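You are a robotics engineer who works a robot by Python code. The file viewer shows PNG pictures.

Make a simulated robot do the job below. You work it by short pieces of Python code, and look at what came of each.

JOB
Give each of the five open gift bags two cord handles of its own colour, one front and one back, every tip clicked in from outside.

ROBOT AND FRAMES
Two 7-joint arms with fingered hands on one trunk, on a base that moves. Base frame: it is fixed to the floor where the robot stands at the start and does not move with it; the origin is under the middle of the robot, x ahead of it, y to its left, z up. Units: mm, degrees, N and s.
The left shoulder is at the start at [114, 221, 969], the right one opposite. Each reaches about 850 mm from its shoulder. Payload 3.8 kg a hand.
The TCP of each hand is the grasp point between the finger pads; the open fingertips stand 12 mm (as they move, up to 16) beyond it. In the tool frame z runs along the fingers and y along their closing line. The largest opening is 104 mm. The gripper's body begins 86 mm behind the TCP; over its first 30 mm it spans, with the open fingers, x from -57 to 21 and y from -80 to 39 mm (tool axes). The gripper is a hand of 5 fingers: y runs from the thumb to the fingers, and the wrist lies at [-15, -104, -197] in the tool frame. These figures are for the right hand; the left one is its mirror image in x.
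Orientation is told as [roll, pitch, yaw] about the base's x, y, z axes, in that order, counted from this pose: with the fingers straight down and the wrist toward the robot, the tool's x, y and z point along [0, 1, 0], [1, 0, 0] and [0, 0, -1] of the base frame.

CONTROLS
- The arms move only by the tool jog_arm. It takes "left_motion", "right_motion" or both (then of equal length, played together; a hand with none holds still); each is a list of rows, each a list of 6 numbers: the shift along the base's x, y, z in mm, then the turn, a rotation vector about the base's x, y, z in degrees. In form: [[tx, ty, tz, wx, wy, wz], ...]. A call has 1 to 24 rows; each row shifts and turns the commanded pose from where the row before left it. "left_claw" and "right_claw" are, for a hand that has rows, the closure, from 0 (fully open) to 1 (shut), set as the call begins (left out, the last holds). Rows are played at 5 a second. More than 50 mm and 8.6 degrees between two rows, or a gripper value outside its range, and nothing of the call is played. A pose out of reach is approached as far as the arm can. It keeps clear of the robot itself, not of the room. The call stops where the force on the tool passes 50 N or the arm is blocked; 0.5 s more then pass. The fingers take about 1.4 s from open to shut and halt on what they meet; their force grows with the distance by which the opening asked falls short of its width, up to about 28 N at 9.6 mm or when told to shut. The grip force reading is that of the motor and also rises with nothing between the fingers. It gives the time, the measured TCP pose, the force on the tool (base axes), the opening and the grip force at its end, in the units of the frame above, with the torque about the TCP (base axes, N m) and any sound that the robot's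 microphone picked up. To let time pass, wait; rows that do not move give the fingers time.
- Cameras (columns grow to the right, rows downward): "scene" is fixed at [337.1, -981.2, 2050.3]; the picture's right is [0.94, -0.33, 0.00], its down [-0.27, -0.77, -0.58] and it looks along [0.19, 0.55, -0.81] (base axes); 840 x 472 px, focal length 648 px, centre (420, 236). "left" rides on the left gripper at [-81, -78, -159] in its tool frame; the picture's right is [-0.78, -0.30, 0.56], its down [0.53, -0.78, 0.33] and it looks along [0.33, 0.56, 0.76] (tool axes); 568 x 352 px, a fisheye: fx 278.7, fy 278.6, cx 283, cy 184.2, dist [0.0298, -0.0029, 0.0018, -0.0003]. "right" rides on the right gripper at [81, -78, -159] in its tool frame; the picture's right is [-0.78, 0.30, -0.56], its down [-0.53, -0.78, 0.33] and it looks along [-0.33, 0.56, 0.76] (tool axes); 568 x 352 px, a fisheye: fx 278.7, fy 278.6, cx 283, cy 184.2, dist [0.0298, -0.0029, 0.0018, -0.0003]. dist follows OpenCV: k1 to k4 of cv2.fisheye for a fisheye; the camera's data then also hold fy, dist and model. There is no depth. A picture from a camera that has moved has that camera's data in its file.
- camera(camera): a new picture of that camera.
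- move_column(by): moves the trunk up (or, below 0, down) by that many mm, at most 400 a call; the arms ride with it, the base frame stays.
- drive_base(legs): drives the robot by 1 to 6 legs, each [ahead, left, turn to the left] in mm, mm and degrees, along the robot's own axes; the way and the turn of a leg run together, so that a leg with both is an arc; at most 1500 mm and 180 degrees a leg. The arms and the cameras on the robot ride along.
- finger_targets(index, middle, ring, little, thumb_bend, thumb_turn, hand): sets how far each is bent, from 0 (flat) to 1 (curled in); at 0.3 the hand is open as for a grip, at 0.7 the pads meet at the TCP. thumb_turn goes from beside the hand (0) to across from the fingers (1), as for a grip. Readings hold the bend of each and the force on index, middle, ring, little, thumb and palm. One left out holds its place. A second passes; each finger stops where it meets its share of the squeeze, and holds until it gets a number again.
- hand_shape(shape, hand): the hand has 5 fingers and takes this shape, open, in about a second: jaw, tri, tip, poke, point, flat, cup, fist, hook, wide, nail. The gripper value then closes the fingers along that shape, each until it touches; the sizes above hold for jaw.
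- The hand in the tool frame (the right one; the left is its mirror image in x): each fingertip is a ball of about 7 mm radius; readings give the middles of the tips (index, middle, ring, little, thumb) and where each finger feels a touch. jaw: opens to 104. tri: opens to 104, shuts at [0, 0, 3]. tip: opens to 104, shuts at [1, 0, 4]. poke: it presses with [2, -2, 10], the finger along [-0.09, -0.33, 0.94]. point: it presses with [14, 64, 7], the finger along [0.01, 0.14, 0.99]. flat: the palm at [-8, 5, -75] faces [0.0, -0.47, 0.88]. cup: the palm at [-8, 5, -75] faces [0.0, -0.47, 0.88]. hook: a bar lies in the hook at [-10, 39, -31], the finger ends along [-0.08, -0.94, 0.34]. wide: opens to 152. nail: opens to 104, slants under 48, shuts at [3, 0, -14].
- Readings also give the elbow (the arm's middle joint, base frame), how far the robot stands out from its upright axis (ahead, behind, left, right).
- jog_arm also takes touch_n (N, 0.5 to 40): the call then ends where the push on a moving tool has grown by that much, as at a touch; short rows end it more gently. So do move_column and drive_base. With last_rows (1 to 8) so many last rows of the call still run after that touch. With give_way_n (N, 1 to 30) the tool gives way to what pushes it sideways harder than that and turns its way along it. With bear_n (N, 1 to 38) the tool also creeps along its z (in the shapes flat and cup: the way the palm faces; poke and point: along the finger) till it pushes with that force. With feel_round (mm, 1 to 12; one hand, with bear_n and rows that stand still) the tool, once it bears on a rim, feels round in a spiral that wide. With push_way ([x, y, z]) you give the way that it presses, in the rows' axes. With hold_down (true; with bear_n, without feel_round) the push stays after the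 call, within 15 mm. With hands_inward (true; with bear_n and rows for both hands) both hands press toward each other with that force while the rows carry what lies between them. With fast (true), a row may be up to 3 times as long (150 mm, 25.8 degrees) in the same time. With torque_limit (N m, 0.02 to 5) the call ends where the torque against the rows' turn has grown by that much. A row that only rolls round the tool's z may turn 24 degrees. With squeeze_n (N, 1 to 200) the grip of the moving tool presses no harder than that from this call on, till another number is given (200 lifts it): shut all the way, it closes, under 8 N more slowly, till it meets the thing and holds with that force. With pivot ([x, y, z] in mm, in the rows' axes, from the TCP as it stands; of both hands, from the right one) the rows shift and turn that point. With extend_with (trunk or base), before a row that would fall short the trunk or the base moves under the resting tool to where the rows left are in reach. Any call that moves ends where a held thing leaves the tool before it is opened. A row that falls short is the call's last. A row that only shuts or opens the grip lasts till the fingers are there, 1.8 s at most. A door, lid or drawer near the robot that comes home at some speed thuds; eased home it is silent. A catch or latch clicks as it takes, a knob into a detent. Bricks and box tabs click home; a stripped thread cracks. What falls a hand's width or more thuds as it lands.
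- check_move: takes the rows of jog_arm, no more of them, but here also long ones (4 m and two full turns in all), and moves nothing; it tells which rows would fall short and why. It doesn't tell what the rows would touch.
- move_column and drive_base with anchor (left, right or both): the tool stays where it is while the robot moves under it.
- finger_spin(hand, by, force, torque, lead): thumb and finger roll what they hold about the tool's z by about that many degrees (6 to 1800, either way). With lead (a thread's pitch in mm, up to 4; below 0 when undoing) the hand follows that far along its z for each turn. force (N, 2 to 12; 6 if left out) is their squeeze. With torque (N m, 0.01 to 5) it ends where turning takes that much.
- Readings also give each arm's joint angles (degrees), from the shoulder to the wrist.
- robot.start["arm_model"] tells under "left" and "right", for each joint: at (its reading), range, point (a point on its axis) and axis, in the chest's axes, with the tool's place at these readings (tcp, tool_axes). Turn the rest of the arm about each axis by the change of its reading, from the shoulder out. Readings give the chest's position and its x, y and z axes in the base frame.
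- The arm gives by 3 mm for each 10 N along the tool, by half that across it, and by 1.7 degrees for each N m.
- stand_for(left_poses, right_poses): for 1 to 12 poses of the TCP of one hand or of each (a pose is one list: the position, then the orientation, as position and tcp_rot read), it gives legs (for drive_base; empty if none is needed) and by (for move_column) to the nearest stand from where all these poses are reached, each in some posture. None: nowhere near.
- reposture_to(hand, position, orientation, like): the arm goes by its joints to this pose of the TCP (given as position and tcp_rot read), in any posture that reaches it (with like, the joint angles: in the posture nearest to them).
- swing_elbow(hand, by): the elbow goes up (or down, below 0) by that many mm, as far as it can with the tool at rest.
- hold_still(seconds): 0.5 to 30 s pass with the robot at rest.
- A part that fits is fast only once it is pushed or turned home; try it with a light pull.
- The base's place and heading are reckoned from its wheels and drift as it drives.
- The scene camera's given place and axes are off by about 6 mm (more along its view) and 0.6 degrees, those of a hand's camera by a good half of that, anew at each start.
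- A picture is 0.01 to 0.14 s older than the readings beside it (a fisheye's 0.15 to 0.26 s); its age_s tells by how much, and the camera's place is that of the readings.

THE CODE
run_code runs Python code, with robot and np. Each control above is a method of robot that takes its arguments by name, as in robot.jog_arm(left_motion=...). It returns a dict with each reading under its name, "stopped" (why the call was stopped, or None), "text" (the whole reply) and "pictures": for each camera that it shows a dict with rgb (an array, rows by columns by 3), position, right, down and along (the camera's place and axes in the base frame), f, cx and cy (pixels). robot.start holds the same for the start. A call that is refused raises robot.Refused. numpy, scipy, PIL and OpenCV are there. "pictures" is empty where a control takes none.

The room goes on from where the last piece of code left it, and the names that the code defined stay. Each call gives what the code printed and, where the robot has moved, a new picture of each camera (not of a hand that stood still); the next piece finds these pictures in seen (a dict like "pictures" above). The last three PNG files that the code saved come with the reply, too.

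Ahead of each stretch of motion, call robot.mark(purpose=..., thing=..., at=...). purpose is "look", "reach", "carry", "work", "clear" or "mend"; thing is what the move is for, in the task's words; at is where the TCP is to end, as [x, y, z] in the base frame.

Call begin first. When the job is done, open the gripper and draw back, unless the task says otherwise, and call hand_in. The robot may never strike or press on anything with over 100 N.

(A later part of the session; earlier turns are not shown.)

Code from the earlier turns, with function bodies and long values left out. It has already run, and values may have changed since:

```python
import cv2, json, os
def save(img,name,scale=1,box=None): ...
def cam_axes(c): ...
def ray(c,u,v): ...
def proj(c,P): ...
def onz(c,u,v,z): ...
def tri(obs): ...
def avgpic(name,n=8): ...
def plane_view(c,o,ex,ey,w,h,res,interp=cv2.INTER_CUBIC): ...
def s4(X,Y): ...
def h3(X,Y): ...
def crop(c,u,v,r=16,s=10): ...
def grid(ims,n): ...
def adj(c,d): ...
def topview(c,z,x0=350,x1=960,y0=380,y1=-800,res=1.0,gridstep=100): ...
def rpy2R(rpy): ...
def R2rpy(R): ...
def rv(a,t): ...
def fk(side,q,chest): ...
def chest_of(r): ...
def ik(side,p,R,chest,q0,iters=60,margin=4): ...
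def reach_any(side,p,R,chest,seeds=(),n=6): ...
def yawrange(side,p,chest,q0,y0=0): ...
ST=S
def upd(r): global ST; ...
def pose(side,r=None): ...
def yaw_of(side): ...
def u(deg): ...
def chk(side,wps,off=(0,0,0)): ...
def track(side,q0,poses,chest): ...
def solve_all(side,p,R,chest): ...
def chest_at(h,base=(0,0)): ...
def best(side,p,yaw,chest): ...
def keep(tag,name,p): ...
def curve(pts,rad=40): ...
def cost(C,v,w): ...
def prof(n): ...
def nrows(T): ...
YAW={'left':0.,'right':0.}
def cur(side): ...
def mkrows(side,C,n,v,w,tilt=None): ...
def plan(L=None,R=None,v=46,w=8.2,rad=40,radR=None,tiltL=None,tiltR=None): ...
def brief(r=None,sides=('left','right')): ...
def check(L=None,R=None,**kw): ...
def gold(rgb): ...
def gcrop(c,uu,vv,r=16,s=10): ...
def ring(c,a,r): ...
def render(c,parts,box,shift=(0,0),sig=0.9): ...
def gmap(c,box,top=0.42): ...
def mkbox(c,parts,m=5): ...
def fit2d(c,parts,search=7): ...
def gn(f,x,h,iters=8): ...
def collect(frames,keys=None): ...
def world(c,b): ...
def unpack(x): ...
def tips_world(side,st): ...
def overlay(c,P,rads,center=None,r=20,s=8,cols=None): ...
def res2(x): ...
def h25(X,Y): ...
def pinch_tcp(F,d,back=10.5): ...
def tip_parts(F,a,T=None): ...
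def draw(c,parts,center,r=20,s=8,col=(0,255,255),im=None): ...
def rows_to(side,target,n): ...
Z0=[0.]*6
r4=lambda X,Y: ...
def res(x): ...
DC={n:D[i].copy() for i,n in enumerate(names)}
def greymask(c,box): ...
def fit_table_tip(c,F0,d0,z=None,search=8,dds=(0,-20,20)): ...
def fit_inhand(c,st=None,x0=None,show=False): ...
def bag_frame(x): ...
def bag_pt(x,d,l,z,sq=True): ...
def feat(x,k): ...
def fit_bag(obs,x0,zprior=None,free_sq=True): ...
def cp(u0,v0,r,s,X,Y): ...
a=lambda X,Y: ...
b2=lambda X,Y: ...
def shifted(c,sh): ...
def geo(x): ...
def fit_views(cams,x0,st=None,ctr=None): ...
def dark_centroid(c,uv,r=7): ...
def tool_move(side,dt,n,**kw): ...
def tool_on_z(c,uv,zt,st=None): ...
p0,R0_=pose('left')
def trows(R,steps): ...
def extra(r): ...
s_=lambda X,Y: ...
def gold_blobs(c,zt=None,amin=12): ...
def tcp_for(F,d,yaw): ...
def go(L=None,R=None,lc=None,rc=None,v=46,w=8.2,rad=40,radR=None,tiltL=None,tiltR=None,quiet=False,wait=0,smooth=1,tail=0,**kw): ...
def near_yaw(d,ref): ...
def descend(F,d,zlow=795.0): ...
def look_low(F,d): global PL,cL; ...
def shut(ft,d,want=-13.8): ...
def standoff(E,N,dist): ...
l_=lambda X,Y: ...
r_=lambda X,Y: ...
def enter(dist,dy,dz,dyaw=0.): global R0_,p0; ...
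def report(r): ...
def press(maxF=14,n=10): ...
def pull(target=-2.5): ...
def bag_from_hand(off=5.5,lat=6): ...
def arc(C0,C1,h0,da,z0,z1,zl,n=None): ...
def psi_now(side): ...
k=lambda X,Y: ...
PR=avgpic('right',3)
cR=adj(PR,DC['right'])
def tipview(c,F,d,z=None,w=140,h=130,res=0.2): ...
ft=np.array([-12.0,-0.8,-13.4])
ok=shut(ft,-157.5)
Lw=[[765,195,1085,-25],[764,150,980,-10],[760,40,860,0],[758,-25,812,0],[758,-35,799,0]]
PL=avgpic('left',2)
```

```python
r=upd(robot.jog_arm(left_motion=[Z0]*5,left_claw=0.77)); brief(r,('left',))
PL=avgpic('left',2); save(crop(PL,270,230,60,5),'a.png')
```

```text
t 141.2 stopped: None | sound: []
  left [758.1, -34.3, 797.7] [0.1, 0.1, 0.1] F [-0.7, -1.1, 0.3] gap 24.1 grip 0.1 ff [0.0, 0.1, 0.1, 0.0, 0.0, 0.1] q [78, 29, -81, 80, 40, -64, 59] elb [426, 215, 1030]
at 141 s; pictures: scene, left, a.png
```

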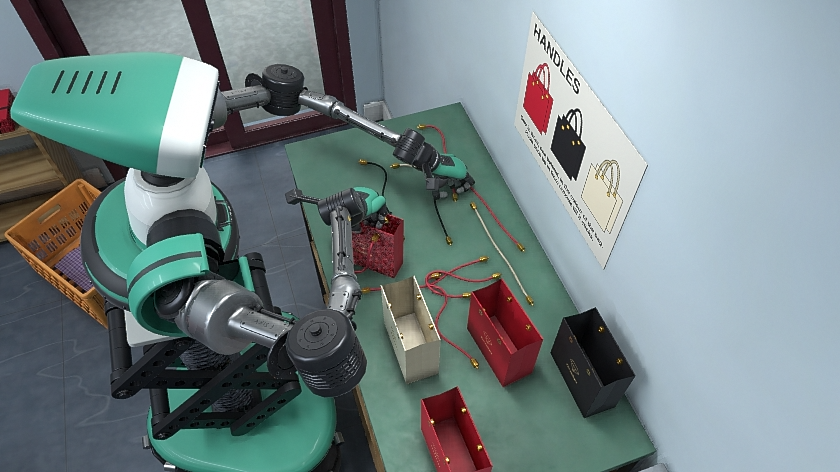

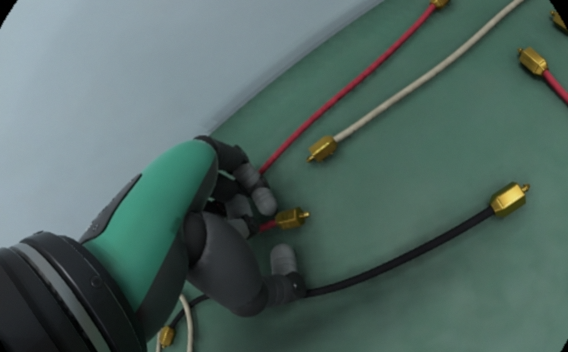

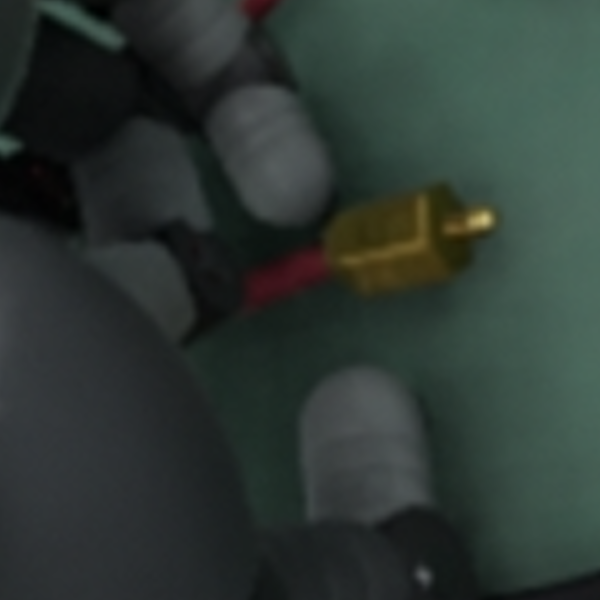

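```python
cL=adj(PL,DC['left']); F,d,q=fit_table_tip(cL,onz(cL,300,216,806),-100); print(F,d,q)
yaw=near_yaw(d,YAW['left']); t=tcp_for(F,d,yaw)
robot.mark(purpose='reach',thing='tip of the second red cord',at=[float(t[0]),float(t[1]),792])
go([[t[0],t[1],796,yaw]],v=5,w=4,quiet=True)
r=upd(robot.jog_arm(left_motion=[Z0]*5,bear_n=3)); brief(r,('left',))
F,d,ft=look_low(F,d)
def shut(ft,d,want=-13.6):
    p,R=pose('left'); sh=R@np.array([ft[0]-want,np.clip(ft[1]+1.0,-3,3)*0.7,0]); dy=float(np.clip(near_yaw(d,YAW['left'])-YAW['left'],-8,8))
    if np.linalg.norm(sh)>2.2:
        upd(robot.jog_arm(left_motion=[[float(sh[0]),float(sh[1]),0,0,0,dy],Z0],bear_n=3)); sh*=0; dy=0.
    r=upd(robot.jog_arm(left_motion=[[float(sh[0]),float(sh[1]),0,0,0,dy]]+[Z0]*3,left_claw=1,squeeze_n=5,bear_n=3)); cur('left'); ff=r['left_finger forces']
    print('shut: gap',r['left_finger_gap'],'ff',ff[0],ff[4],r.get('left_touch'))
    return 7<r['left_finger_gap']<14 and min(ff[0],ff[4])>2
ok=shut(ft,d); print(ok)
PL=avgpic('left',2); save(crop(PL,280,228,36,6),'b.png')
```

```text
[760.44086732 -52.57472394 806.        ] -106.96534567540024 0.9832574849848174
t 144.4 stopped: None | sound: []
  left [764.5, -40.9, 793.1] [-0.1, 0.0, -17.0] F [0.8, -0.5, 1.9] gap 24.3 grip 0.1 ff [2.5, 0.0, 0.0, 0.0, 0.3, 0.0] q [78, 30, -81, 76, 51, -52, 38] elb [425, 219, 1035]
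tip [761.  -52.2 806.5] -108.5 q 0.98 face in tool [-11.9  -0.1 -13.4] dyaw -1.5
shut: gap 11.7 ff 3.8 2.9 [[-5.0, 8.1, -13.3], None, None, None, [-3.2, -8.4, -13.3]]
True
at 146 s; pictures: scene, left, a.png, b.png
```

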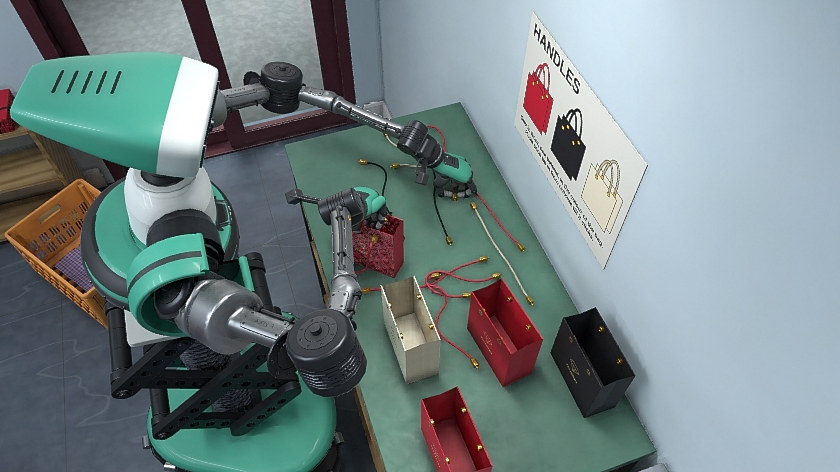

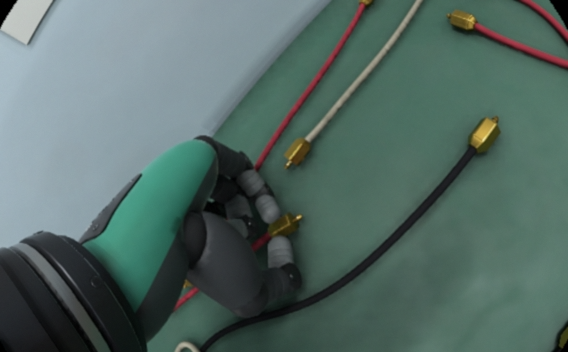

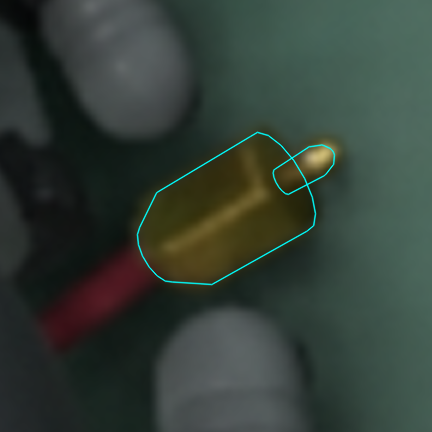

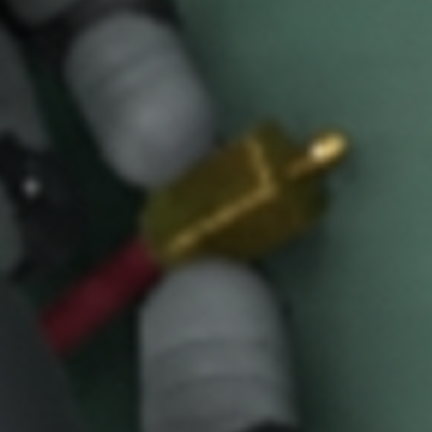

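```python
r=upd(robot.jog_arm(right_motion=[Z0]*6,bear_n=15,hold_down=True)); brief(r,('right',))
def eyelets_guess(off=9):
    CBn,Nn=bag_from_hand(off,4); E=CBn+35*u(Nn)+[0,0,935.2]; return E-35*u(Nn+90),E+35*u(Nn+90),Nn
def carry_first(lift,land=(487,122)):
    ER,EL,Nn=eyelets_guess(); so=standoff(ER,Nn,30); c0=cur('left')
    robot.mark(purpose='carry',thing=THING,at=[float(x) for x in so[:3]])
    r=upd(robot.jog_arm(left_motion=[[0,0,8,0,0,0]]*2)); ff=r['left_finger forces']
    if min(ff[0],ff[4])<2 or r['left_finger_gap']<5.5: print('grip lost',r['left_finger_gap'],ff); return False
    r=go(lift+[[land[0]+10,land[1]+3,1112,-32],[land[0],land[1],1050,-35]],v=46,rad=50,smooth=4,quiet=True)
    if r['stopped']: return False
    b=np.array(so[:3])+16*u(Nn)+14*u(Nn+90)
    r=go([[land[0]+70,land[1]-85,968,Nn-90],[b[0],b[1],928,Nn-90],so],v=36,rad=[50,14]); print(r.get('left_touch'))
    return not r['stopped']
THING='second red cord to the red gift bag\'s right eyelet'
ok=carry_first([[764,20,900,-20],[755,150,1112,-28]])
PL=avgpic('left',3); cL=adj(PL,DC['left']); save(PL['rgb'],'a.png',4,(250,140,450,340))
```

```text
t 147.6 stopped: None | sound: []
  right [495.7, -155.7, 937.5] [0.0, -0.3, 54.8] F [-1.9, -1.8, 12.2] gap 0.2 grip 19.8 ff [11.8, 0.6, 2.6, 0.1, 18.3, 0.0] q [128, 52, -117, 136, 79, -43, 35] elb [356, -557, 1212]
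t 156.6 stopped: None | sound: []
  left [608.1, -99.0, 920.6] [-0.1, -0.2, -44.1] F [0.2, 0.1, -0.6] gap 6.9 grip 4.5 ff [4.4, 0.0, 0.0, 0.0, 4.3, 0.1] q [86, 43, -76, 114, 66, -64, 28] elb [402, 278, 1078]
[[-3.6, 4.9, -10.0], None, None, None, [-3.0, -7.5, -10.5]]
at 157 s; pictures: scene, right, left, a.png
```

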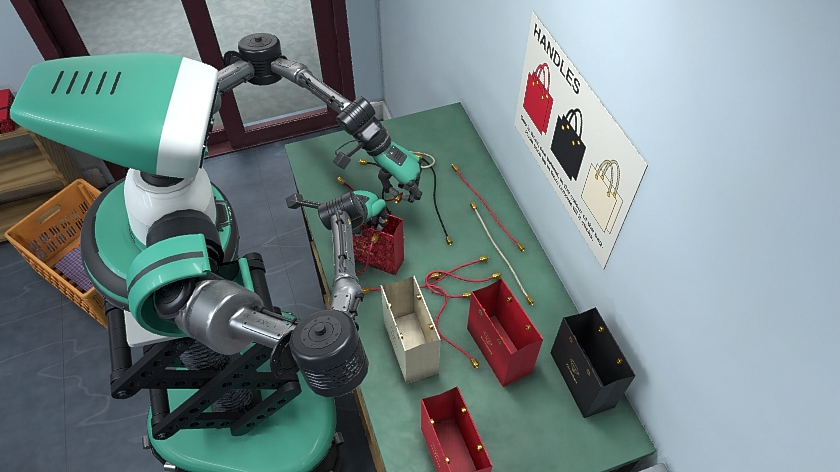

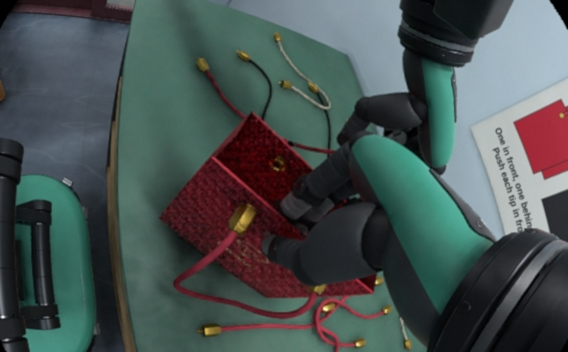

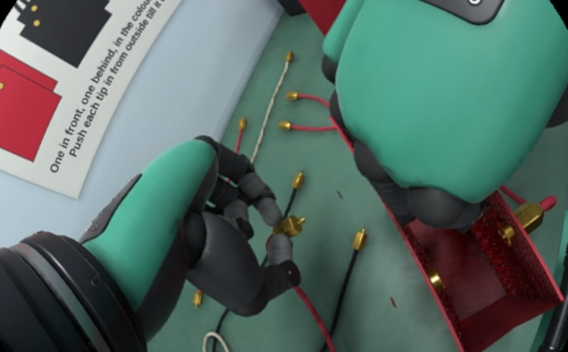

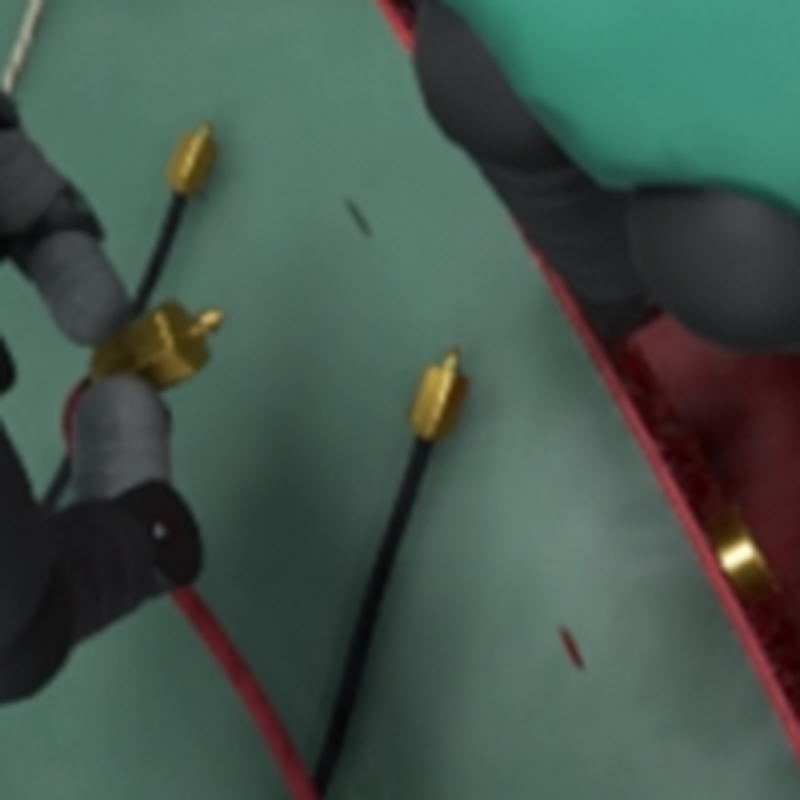

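```python
ZE=935.2
def find_dot(c,E,r=11):
    uv=proj(c,E); x0,y0=int(round(uv[0]))-r-8,int(round(uv[1]))-r-8; n=2*(r+8)+1
    a=c['rgb'][max(y0,0):y0+n,max(x0,0):x0+n].astype(np.float32); G=a[...,1]
    bg=cv2.morphologyEx(G,cv2.MORPH_CLOSE,np.ones((5,5),np.uint8)); w=(bg-G)/(bg+10)
    green=cv2.medianBlur(((a[...,1]-a[...,0])>12).astype(np.uint8),7); w=w*green
    gy,gx=np.mgrid[:w.shape[0],:w.shape[1]]; near=np.hypot(gx-(uv[0]-x0),gy-(uv[1]-y0))<r
    sm=cv2.GaussianBlur(w,(0,0),1.5)*near; j,i=np.unravel_index(np.argmax(sm),sm.shape)
    m=(np.hypot(gx-i,gy-j)<7)*np.clip(w-0.3*w[max(j-1,0):j+2,max(i-1,0):i+2].max(),0,None)
    return np.array([x0+(m*gx).sum()/m.sum(),y0+(m*gy).sum()/m.sum()]),float(sm.max())
def pin_end(c,zt=-12.):
    p,R=pose('left'); a_=proj(c,p+R@np.array([-14,-2.5,zt])); b_=proj(c,p+R@np.array([-22,-2.5,zt])); e=(b_-a_)/np.linalg.norm(b_-a_); n_=np.array([-e[1],e[0]])
    s_=np.arange(-4,18,0.25); t_=np.arange(-6,6.1,0.25); UV=(a_+s_[:,None,None]*e+t_[None,:,None]*n_).astype(np.float32)
    g=cv2.remap(np.clip((gold(c['rgb'])-0.04)/0.38,0,1).astype(np.float32),UV[...,0],UV[...,1],cv2.INTER_LINEAR)
    lab=cv2.connectedComponents((g>0.5).astype(np.uint8))[1]; m=lab==lab[8,len(t_)//2]; k=np.where(m.any(1))[0].max()
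    seg=(g*m)[max(k-16,0):k+1]; tc=(seg*t_).sum()/seg.sum(); uv=a_+s_[k]*e+tc*n_
    return tool_on_z(c,uv,zt),uv
def measure(which,guess=None,dots=None):
    global PL,cL,ERw,ELw,NW
    PL=avgpic('left',3); cL=adj(PL,DC['left']); p,R=pose('left')
    ER,EL,Nn=guess or eyelets_guess(); out={}
    if which=='R':
        (dr,qr),(dl,ql)=find_dot(cL,ER),find_dot(cL,EL)
        if dots: dr,dl=np.array(dots[0]),np.array(dots[1])
        ERw,ELw=onz(cL,*dr,ZE),onz(cL,*dl,ZE); v=ELw-ERw; NW=np.degrees(np.arctan2(v[1],v[0]))-90; print('dots q',round(qr,2),round(ql,2),'spacing',np.linalg.norm(v).round(1),'N',NW.round(1),ERw.round(1),ELw.round(1)); E=ERw; marks=[dr,dl]
    else:
        dl,ql=find_dot(cL,EL,8)
        if dots: dl=np.array(dots[0])
        ELw=onz(cL,*dl,ZE); print('dot q',round(ql,2),ELw.round(1),'guess',np.round(EL,1)); E=ELw; marks=[dl]
    pe,uv=pin_end(cL); Et=(E-p)@R; print('pin end',pe.round(1),'hole',Et.round(1),'offset',(Et-pe).round(1))
    ce=np.array([335,240]) if which=='R' else np.array([310,215]); rr,ss=(75,4) if which=='R' else (40,7); im=crop(PL,*ce,rr,ss).copy()
    for m in marks+[uv]: cv2.circle(im,tuple(np.round((m-ce+rr)*ss).astype(int).tolist()),2,(0,255,255),-1)
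    global IM; IM=im; save(im,'a.png'); return Et-pe
off=measure('R')
SC=avgpic('scene',6); cS2=shifted(adj(SC,DC['scene']),(0.9,-0.3)); x,parts,e=fit_views([cL,cS2],np.array([-14.5,-2,-12,0,3.])); print(x.round(1),e)
```

```text
dots q 0.18 0.14 spacing 71.2 N 47.0 [ 572.1 -132.9  935.2] [520.1 -84.3 935.2]
pin end [-21.6  -2.  -12. ] hole [-49.4  -2.2 -14.5] offset [-27.8  -0.1  -2.5]
[-14.8  -1.9 -12.1  -0.3   1.4] 15.819454
at 157 s; pictures: a.png
```

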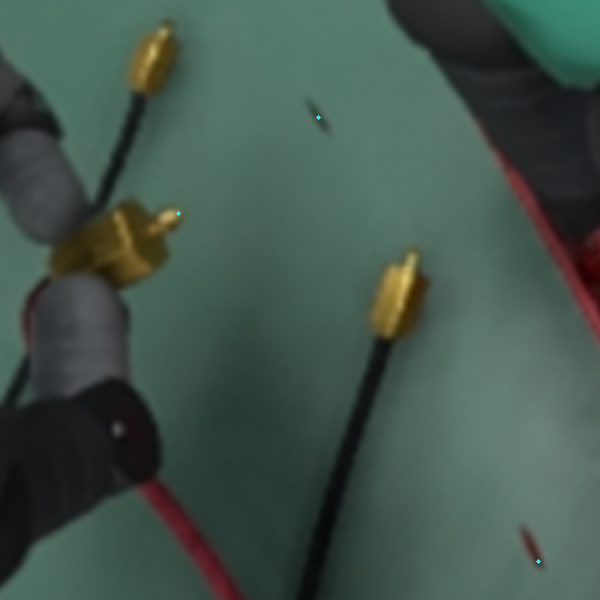

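```python
robot.mark(purpose='work',thing='first tip of the second handle into its eyelet',at=[583,-124,923])
r=enter(-off[0],off[1],off[2],dyaw=-1)
dep=-((pose('left')[0]-p0)@R0_)[0]+off[0]; print('depth',dep.round(1))
def press(maxF=15,n=10,sq=22,up=0.2):
    p,R=pose('left'); f0=float(np.array(ST['left_wrist_force'])@R[:,0])
    r=upd(robot.jog_arm(left_motion=trows(R,[[-0.6,0,0]]*2+[[-1.3,0,-up]]*n),left_claw=1,squeeze_n=sq,touch_n=float(max(3,maxF-f0)))); report(r); return r
if dep>1.2: r=press(15,8)
```

```text
moved [-29.9   1.5  -5.2] F [ 0.8 -1.2 -0. ] gap 6.8 ff 4.8 4.8 tips [-3.5, 10.0, -14.1] [-2.4, -13.1, -14.9] H [497.6, -153.7, 927.9] [0.5, -1.6, 13.9] heard None | stopped in row 12 (lef
depth 2.1
moved [-39.5   0.3  -6.7] F [ 5.8  1.5 -0.1] gap 6.2 ff 19.9 19.5 tips [-3.8, 9.2, -15.2] [-2.3, -11.9, -14.4] H [495.0, -154.6, 924.5] [-6.8, -4.0, 12.4] heard snap |
at 163 s; pictures: scene, right, left
```

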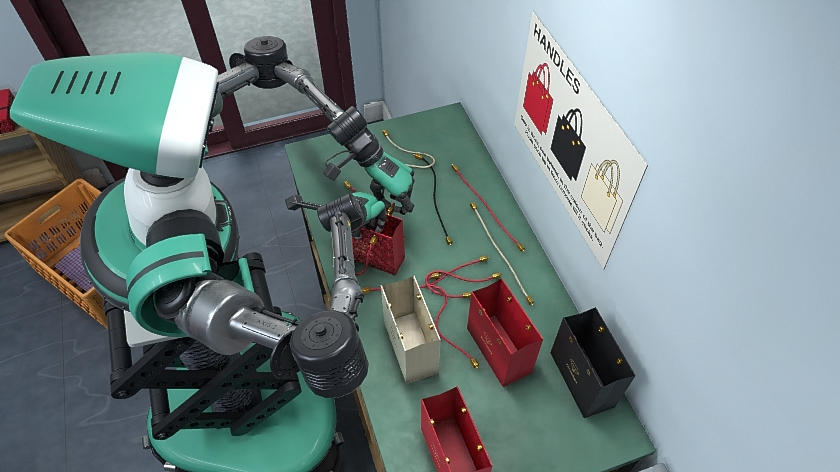

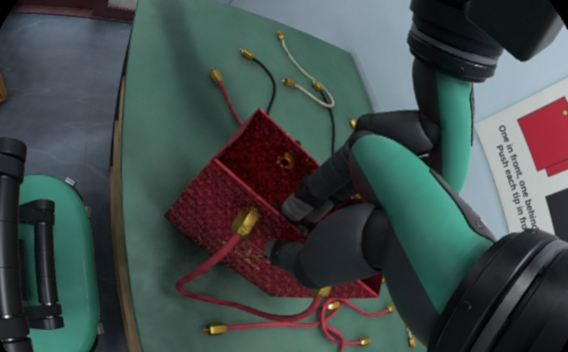

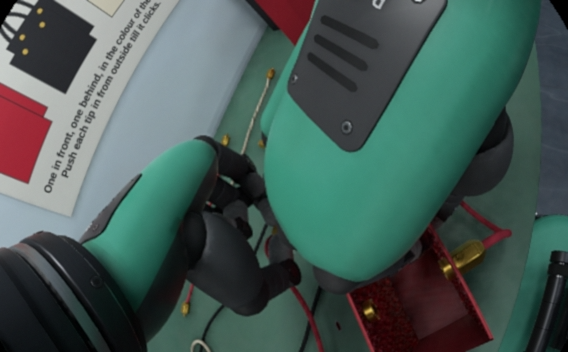

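```python
def pull(target=-2.5):
    p,R=pose('left'); f=np.array(ST.get('left_mean force',ST['left_wrist_force']))@R
    dist=(f[0]-target)/1.05; n=max(3,int(np.ceil(dist/2.5)))
    r=upd(robot.jog_arm(left_motion=trows(R,[[dist/n,f[1]/2/n,f[2]/2/n]]*n+[[0,0,0]]*3))); report(r)
    return float((np.array(r['left_mean force'])@R)[0])
def find_tail(near=(515,80),d0=110):
    global PR,cR
    PR=avgpic('right',3); cR=adj(PR,DC['right'])
    P=min(gold_blobs(cR),key=lambda t:np.linalg.norm(t[2][:2]-near))[2]
    F,d,q=fit_table_tip(cR,P+8*u(d0),d0,dds=(0,-30,30)); print('tail',F.round(1),round(d,1),round(q,2)); return F,d
def to_tail(F,d,name):
    yaw=near_yaw(d,-150); t=tcp_for(F,d,yaw); h=t-5*u(d); c0=cur('left'); n=u(c0[3]+90); P=c0[:3]
    a_=P+6*n+[0,0,22]; b_=P+36*n+6*u(c0[3]+180)+[0,0,42]; m=(b_+h)/2+25*n
    Lw=[[*a_,c0[3]],[*b_,c0[3]-8],[m[0],m[1],925,(c0[3]+yaw)/2],[h[0],h[1],826,yaw]]
    robot.mark(purpose='reach',thing=name,at=[float(t[0]),float(t[1]),792])
    r=go(Lw,lc=0.78,wait=2,rad=[15,30,50]); return hover_look(F,d)
def hover_look(F,d):
    global PL,cL
    PL=avgpic('left',3); cL=adj(PL,DC['left']); F,d,q=fit_table_tip(cL,F,d,search=12); print('hover',F.round(1),round(d,1),round(q,2))
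    im=tipview(cL,F,d,res=0.35); save(im,'a.png'); return F,d
f=pull()
if f<-1.2:
    F,d=find_tail(); F,d=to_tail(F,d,'second tip of the second red cord')
```

```text
moved [-33.3   1.2  -5.3] F [-1.9 -1.5  2. ] gap 6.0 ff 19.3 21.5 tips [-3.8, 9.2, -15.2] [-3.6, -13.5, -15.2] H [497.1, -154.7, 922.4] [4.5, -1.4, 12.0] heard None | 
tail [522.9  86.5 806. ] 106.6 0.97
t 170.0 stopped: None | sound: []
  left [527.1, 68.0, 825.2] [0.3, -0.2, -163.1] F [-0.8, -0.4, 0.4] gap 22.3 grip 0.0 ff [0.1, 0.1, 0.0, 0.0, 0.0, 0.0] q [74, 46, -73, 93, 106, -106, -115] elb [378, 291, 1039]
hover [521.1  85.7 806. ] 112.9 0.97
at 170 s; pictures: scene, right, left, a.png
```

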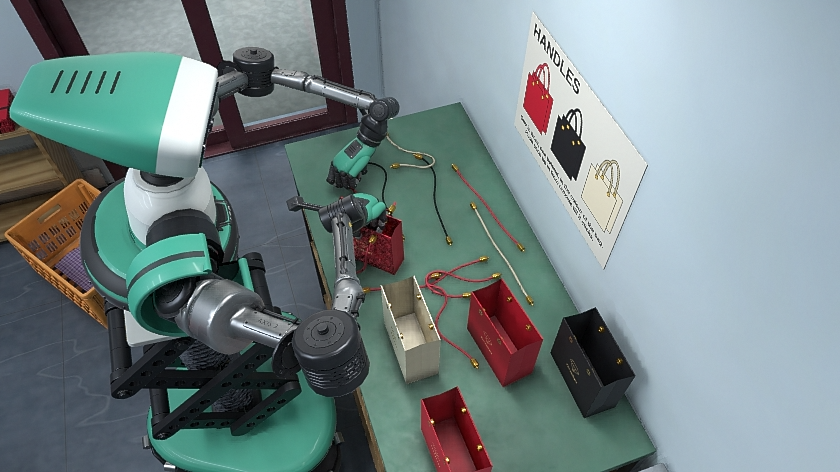

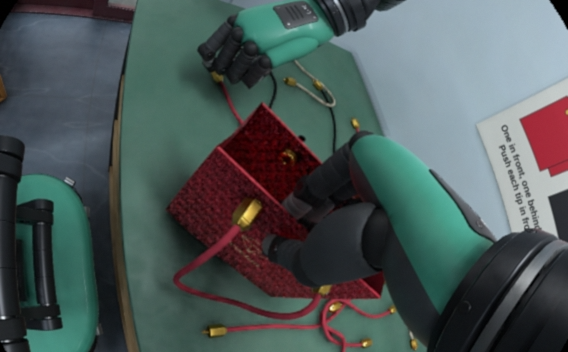

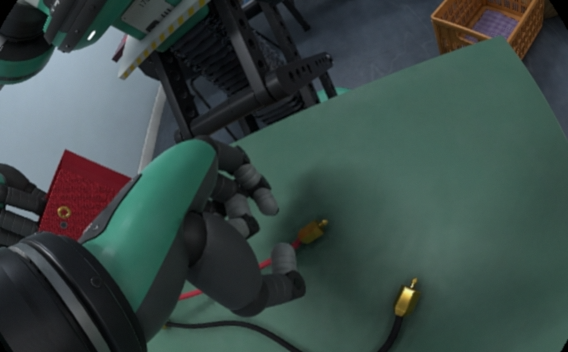

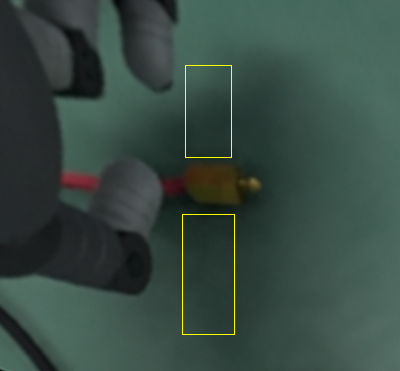

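```python
FACE=np.array([-15.4,-1.2,0])
def carry_second(EL,Nn,name):
    so=standoff(EL,Nn,18); c0=cur('left'); b=np.array(so[:3])+18*u(Nn)+4*u(Nn+90); m=(c0[:3]+b)/2+22*u(Nn)
    robot.mark(purpose='carry',thing=name,at=[float(x) for x in so[:3]])
    r=upd(robot.jog_arm(left_motion=[[0,0,8,0,0,0]]*2)); ff=r['left_finger forces']
    if min(ff[0],ff[4])<2 or r['left_finger_gap']<5.5: print('grip lost',r['left_finger_gap'],ff); return False
    r=go([[c0[0],c0[1],830,c0[3]],[m[0],m[1],900,(c0[3]+so[3])/2],[b[0],b[1],so[2],so[3]-5],so],v=34,rad=[20,50,15]); print(r.get('left_touch')); return not r['stopped']
def second(F,d,name):
    F,d,ft=descend(F,d)
    if not(-17.5<ft[0]<-9.5 and abs(ft[1]+1)<4.5): print('off'); return None
    if not shut(ft,d): return None
    if not carry_second(ELw,NW-1.5,name): return None
    return measure('L',(ERw,ELw,NW))
off=second(F,d,'second tip to the red gift bag\'s left eyelet')
PR=avgpic('right',3); cR=adj(PR,DC['right']); save(crop(PR,305,130,30,8),'b.png')
```

```text
t 173.0 stopped: None | sound: []
  left [527.0, 68.9, 793.5] [-0.2, 0.2, -157.2] F [-1.3, -0.1, 2.6] gap 22.5 grip 0.1 ff [2.3, 0.1, 0.0, 0.0, 0.0, 0.0] q [72, 47, -75, 91, 105, -100, -113] elb [372, 296, 1031]
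[-0.08, 0.07, 0.4]
tip [523.2  84.1 806.9] 112.5 q 0.98 face in tool [-15.5  -2.4 -13.3] dyaw -0.3
shut: gap 10.6 ff 5.6 3.6 [[-4.7, 8.5, -11.8], None, None, None, [-3.5, -8.0, -12.8]]
t 178.9 stopped: None | sound: []
  left [550.0, -59.1, 922.1] [-0.1, -0.7, -44.5] F [-0.1, 0.7, -0.1] gap 7.4 grip 5.1 ff [4.2, 0.0, 0.0, 0.0, 4.3, 0.1] q [79, 55, -71, 129, 65, -66, 29] elb [356, 324, 1069]
[[-2.3, 4.0, -9.5], None, None, None, [-2.8, -8.2, -9.6]]
dot q 0.02 [523.  -79.3 935.2] guess [520.1 -84.3 935.2]
pin end [-21.4  -3.6 -12. ] hole [-33.4  -4.9 -13.1] offset [-12.   -1.3  -1.1]
at 180 s; pictures: scene, left, a.png, b.png
```

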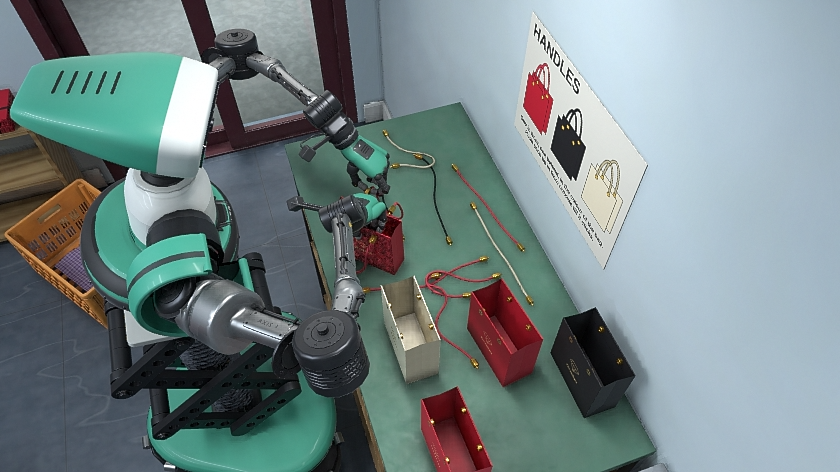

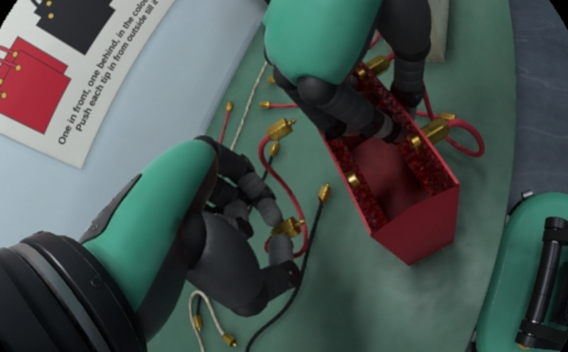

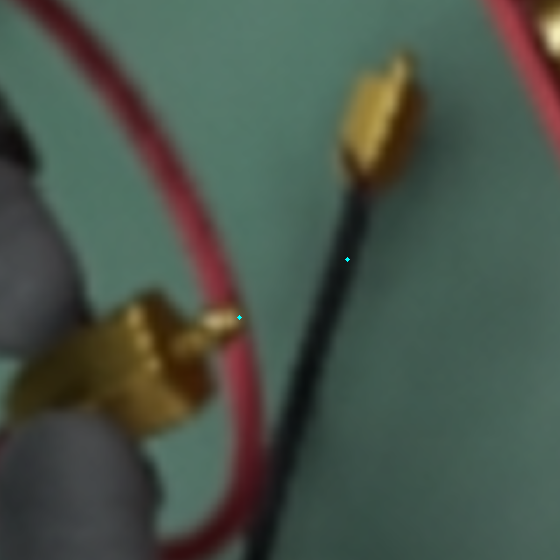

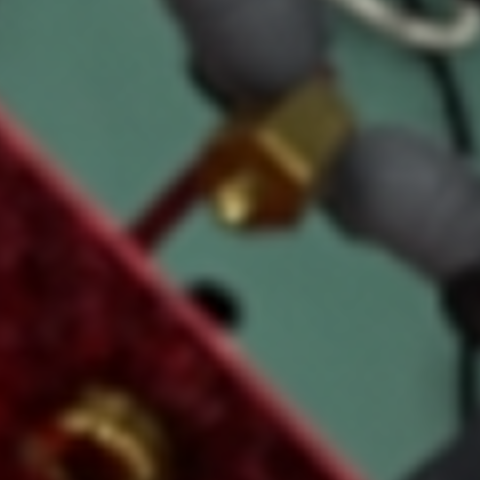

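```python
def rel2(hl,hr,dl,dr):
    p,R=pose('left'); Hh,e1=tri([(cL,hl),(cR,hr)]); Dd,e2=tri([(cL,dl),(cR,dr)]); o_=(Dd-Hh)@R+[2,0,0]; print('two-view offset',o_.round(1),e1,e2); return o_
o2=rel2((301.4,221.1),(304.2,125.4),(320.7,199.3),(301.5,138.5))
off=measure('L',(ERw,ELw,NW),dots=[(320.7,199.3)])
A_,B_=onz(cL,326,141,952.7),onz(cL,372,235,952.7); v=B_-A_; print('rim normal',np.degrees(np.arctan2(v[1],v[0]))-90)
```

```text
two-view offset [-17.6   3.1  -4.9] [[-0.1, -0.1], [-0.1, 0.0]] [[0.1, 0.1], [0.1, 0.0]]
dot q 0.05 [524.9 -87.2 935.2] guess [523.  -79.3 935.2]
pin end [-21.6  -3.9 -12. ] hole [-37.6   1.9 -13. ] offset [-16.    5.8  -1. ]
rim normal 43.72865610093493
at 180 s; pictures: a.png
```

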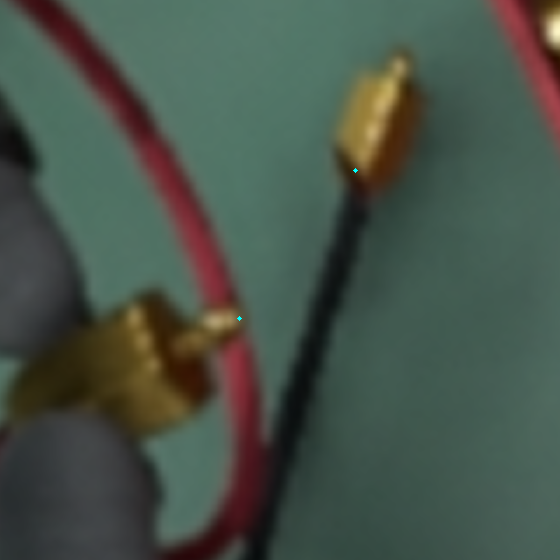

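```python
p,R=pose('left')
x,parts,e=fit_views([cL,cR],np.array([-11,-1.5,-7.5,0,0.])); print('tip fit',x.round(1),e)
Hh,_=tri([(cL,(301.4,221.1)),(cR,(304.2,125.4))]); Dd,_=tri([(cL,(320.7,199.3)),(cR,(301.5,138.5))]); print('head',((Hh-p)@R).round(1),Hh.round(1),'dot',((Dd-p)@R).round(1),Dd.round(1))
save(np.hstack([draw(cL,parts,np.array([305,213]),24,15),draw(cR,parts,np.array([304,128]),24,15)]),'a.png')
```

```text
tip fit [-11.4  -0.9  -7.5  -2.3   3.4] 30.748503
head [-18.1  -1.3  -8.3] [536.4 -71.  930.4] dot [-37.7   1.9 -13.3] [524.8 -87.2 935.5]
at 180 s; pictures: a.png
```

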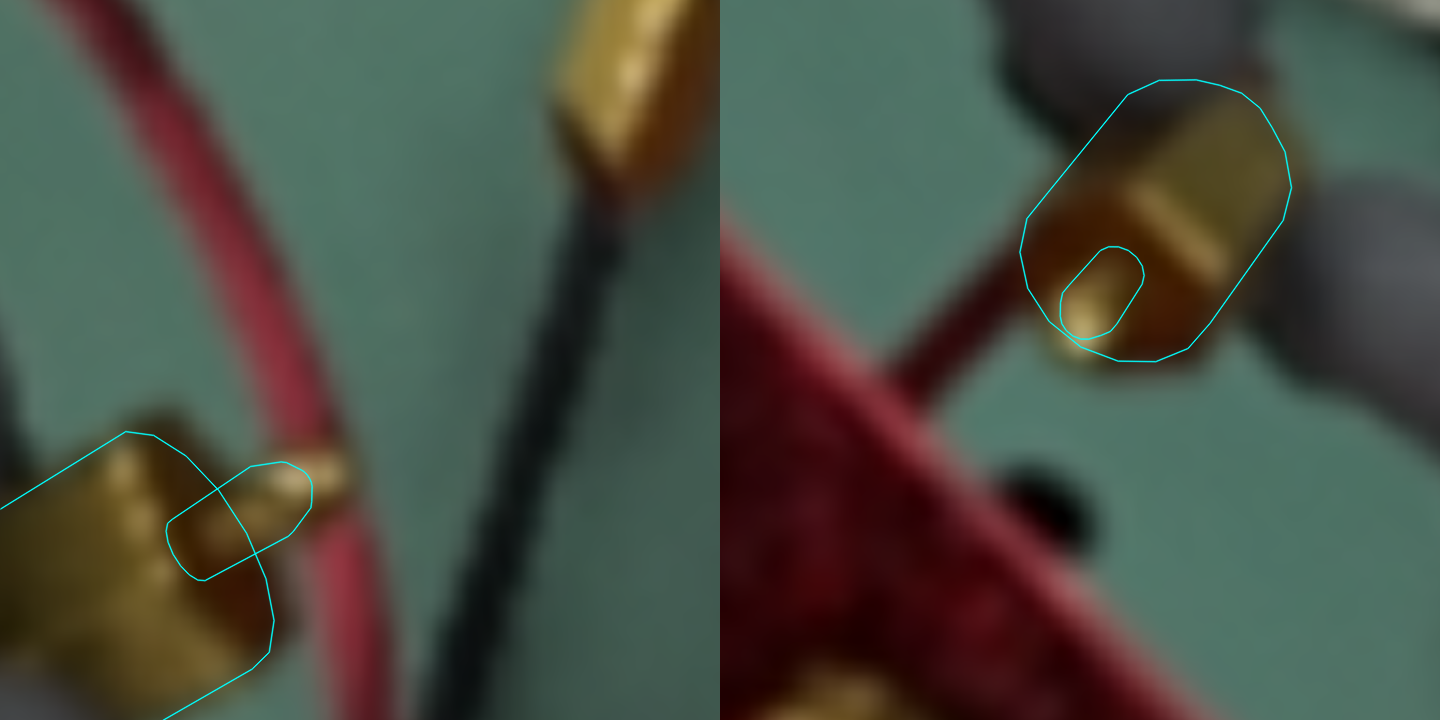

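```python
robot.mark(purpose='work',thing='second tip of the second handle into its eyelet',at=[533,-79,926])
r=tool_move('left',[-12,3.2,-4.4],3); cur('left')
PL=avgpic('left',3); PR=avgpic('right',3); cL=adj(PL,DC['left']); cR=adj(PR,DC['right']); print(ST['left_position'],ST['right_position'],ST['right_wrist_force'])
save(np.hstack([crop(PL,305,217,20,15),crop(PR,302,133,20,15)]),'a.png')
```

```text
[543.0, -70.5, 927.3] [497.0, -154.1, 920.7] [0.4, 1.4, 7.9]
at 181 s; pictures: scene, left, a.png
```

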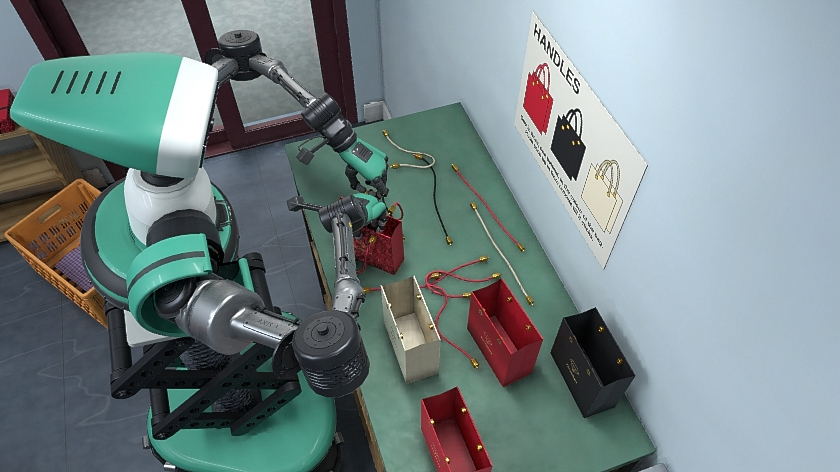

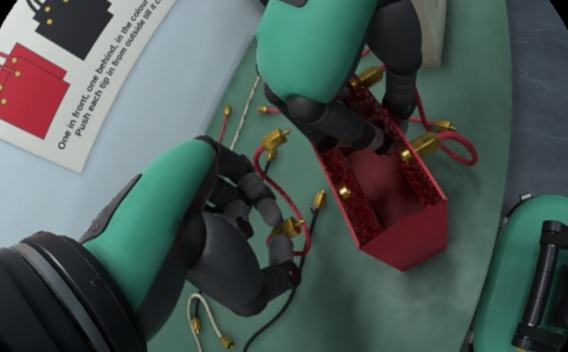

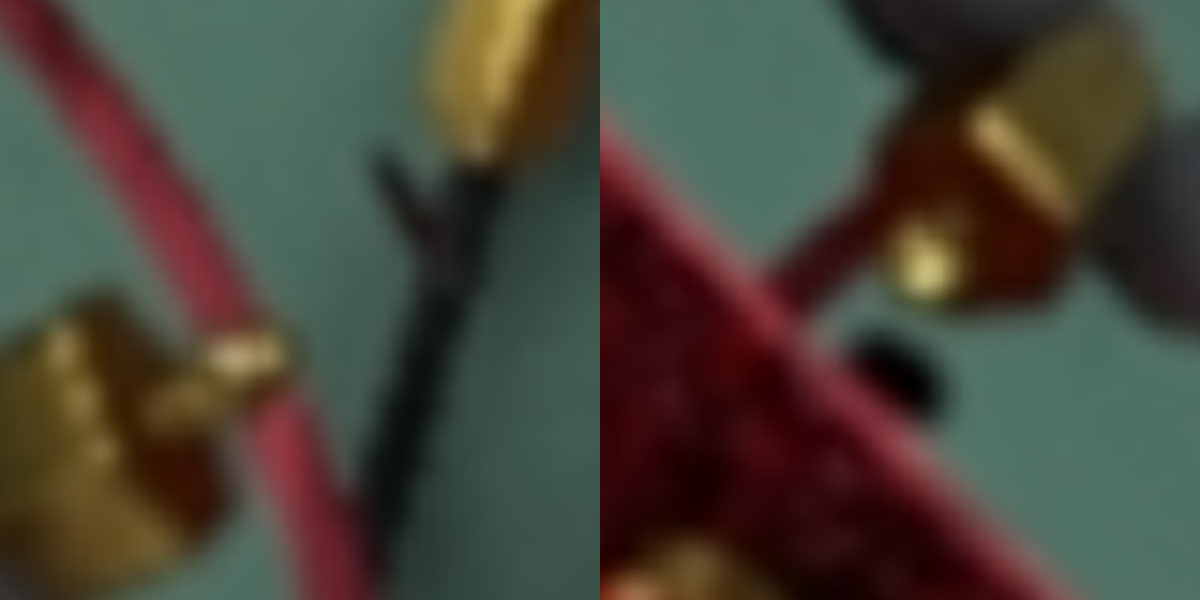

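```python
l_=lambda X,Y:cp(305,217,20,15,X,Y); r_=lambda X,Y:cp(302,133,20,15,X-600,Y)
off=rel2(l_(243,367),r_(930,260),l_(412,207),r_(892,388)); p,R=pose('left'); print('one view',(tool_on_z(cL,l_(412,207),-12)-tool_on_z(cL,l_(243,367),-12)+[2,0,0]).round(1))
if np.abs(off[1:]).max()<3.5:
    r=enter(-off[0],off[1],off[2],dyaw=-1.5); dep=-((pose('left')[0]-p0)@R0_)[0]+off[0]; print('depth',dep.round(1))
    PR=avgpic('right',2); PL=avgpic('left',2); save(np.hstack([crop(PL,298,222,20,12),crop(PR,302,136,20,12)]),'a.png')
```

```text
two-view offset [-8.1  1.9 -0.7] [[0.7, 0.7], [0.7, 0.1]] [[0.7, 0.6], [0.7, 0.1]]
one view [-7.8  2.2  0. ]
moved [-7.8  0.2  0.2] F [ 1.6  0.1 -0. ] gap 7.1 ff 4.4 5.0 tips [-2.7, 10.1, -13.6] [-2.5, -13.5, -14.7] H [496.2, -154.5, 920.0] [-0.7, -2.5, 8.3] heard None | stopped in row 7 (left
depth -0.2
at 182 s; pictures: scene, left, a.png
```

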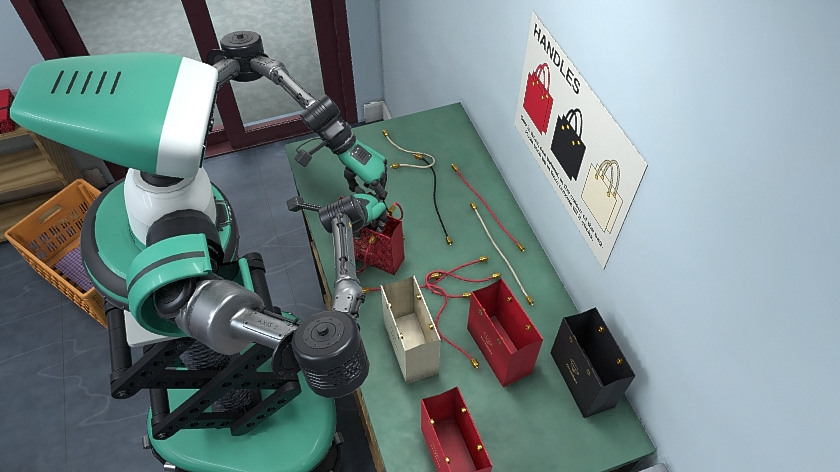

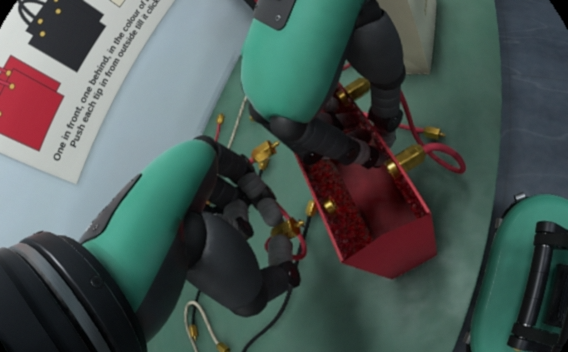

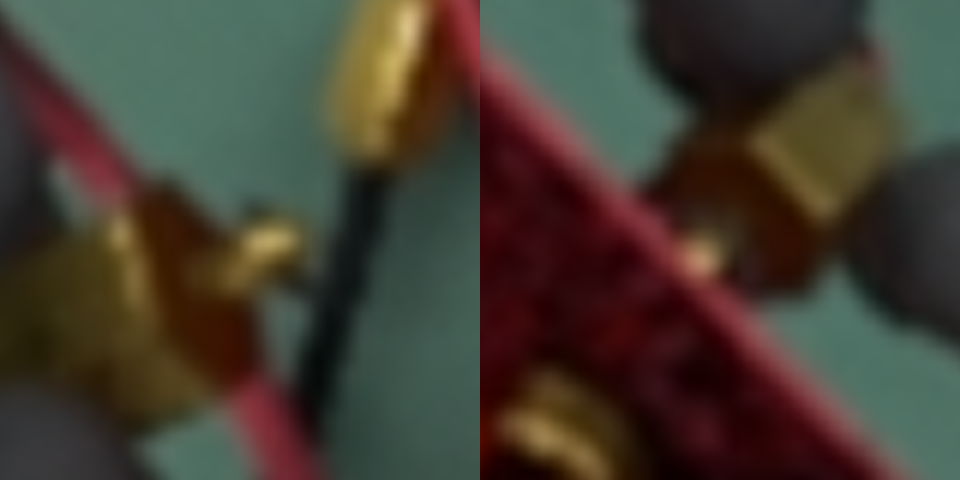

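```python
r=press(15,8)
if r.get('heard'): f=pull()
```

```text
moved [-17.9   0.6  -1.8] F [10.3 -1.4 -1.3] gap 4.9 ff 19.9 22.5 tips [-3.9, 9.0, -13.0] [-1.6, -13.1, -13.3] H [494.2, -156.6, 918.4] [-8.1, -7.8, 7.1] heard None |
at 185 s; pictures: scene, left
```

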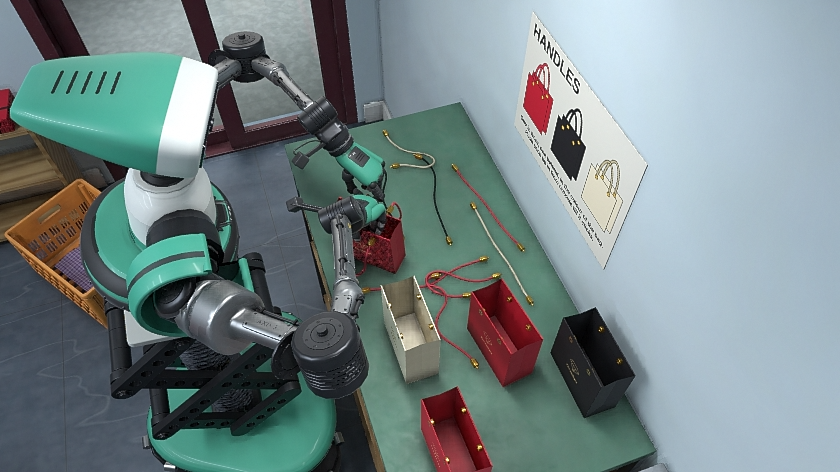

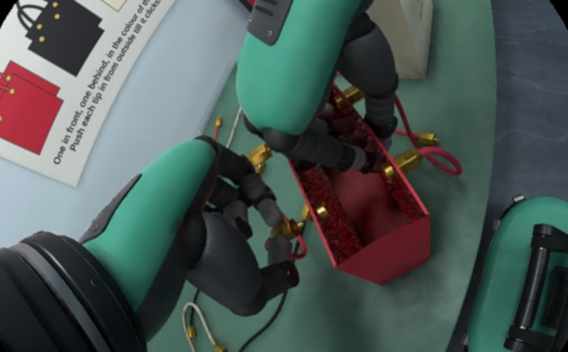

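```python
def more(n=4,maxF=16):
    p,R=pose('left'); f=np.array(ST.get('left_mean force',ST['left_wrist_force']))@R
    r=upd(robot.jog_arm(left_motion=trows(R,[[-1.2,f[1]/2/n,f[2]/2/n-0.25]]*n+[[0,0,0]]*2),touch_n=float(max(3,maxF-f[0])))); report(r); return r
r=more(3)
PL=avgpic('left',2); save(crop(PL,290,224,26,12),'a.png')
if r.get('heard'): f=pull()
```

```text
moved [-21.5   0.2  -4.2] F [ 9.5 -2.7 -1.8] gap 5.5 ff 19.7 23.7 tips [-3.9, 9.0, -13.0] [-1.6, -13.1, -13.3] H [494.4, -156.8, 918.2] [-5.9, -9.0, 6.4] heard None |
at 187 s; pictures: scene, left, a.png
```

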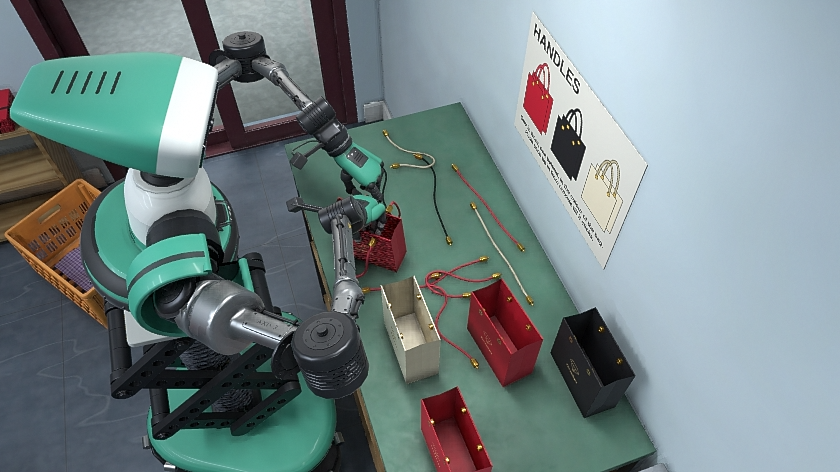

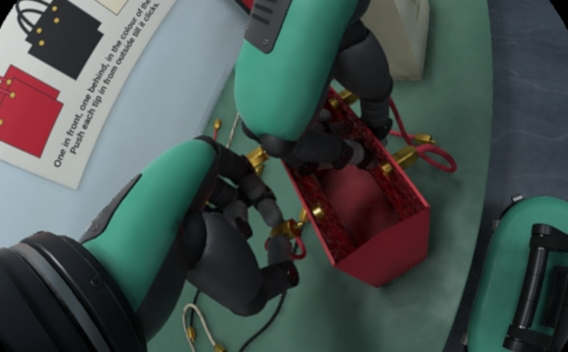

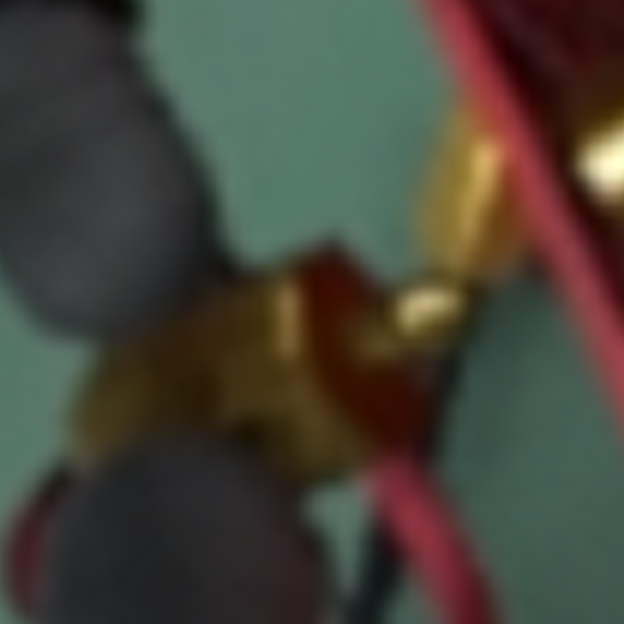

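```python
PL=avgpic('left',3); PR=avgpic('right',3); cL=adj(PL,DC['left']); cR=adj(PR,DC['right'])
save(np.hstack([crop(PL,380,225,72,5),crop(PR,270,195,120,3)]),'a.png')
```

```text
at 187 s; pictures: a.png
```

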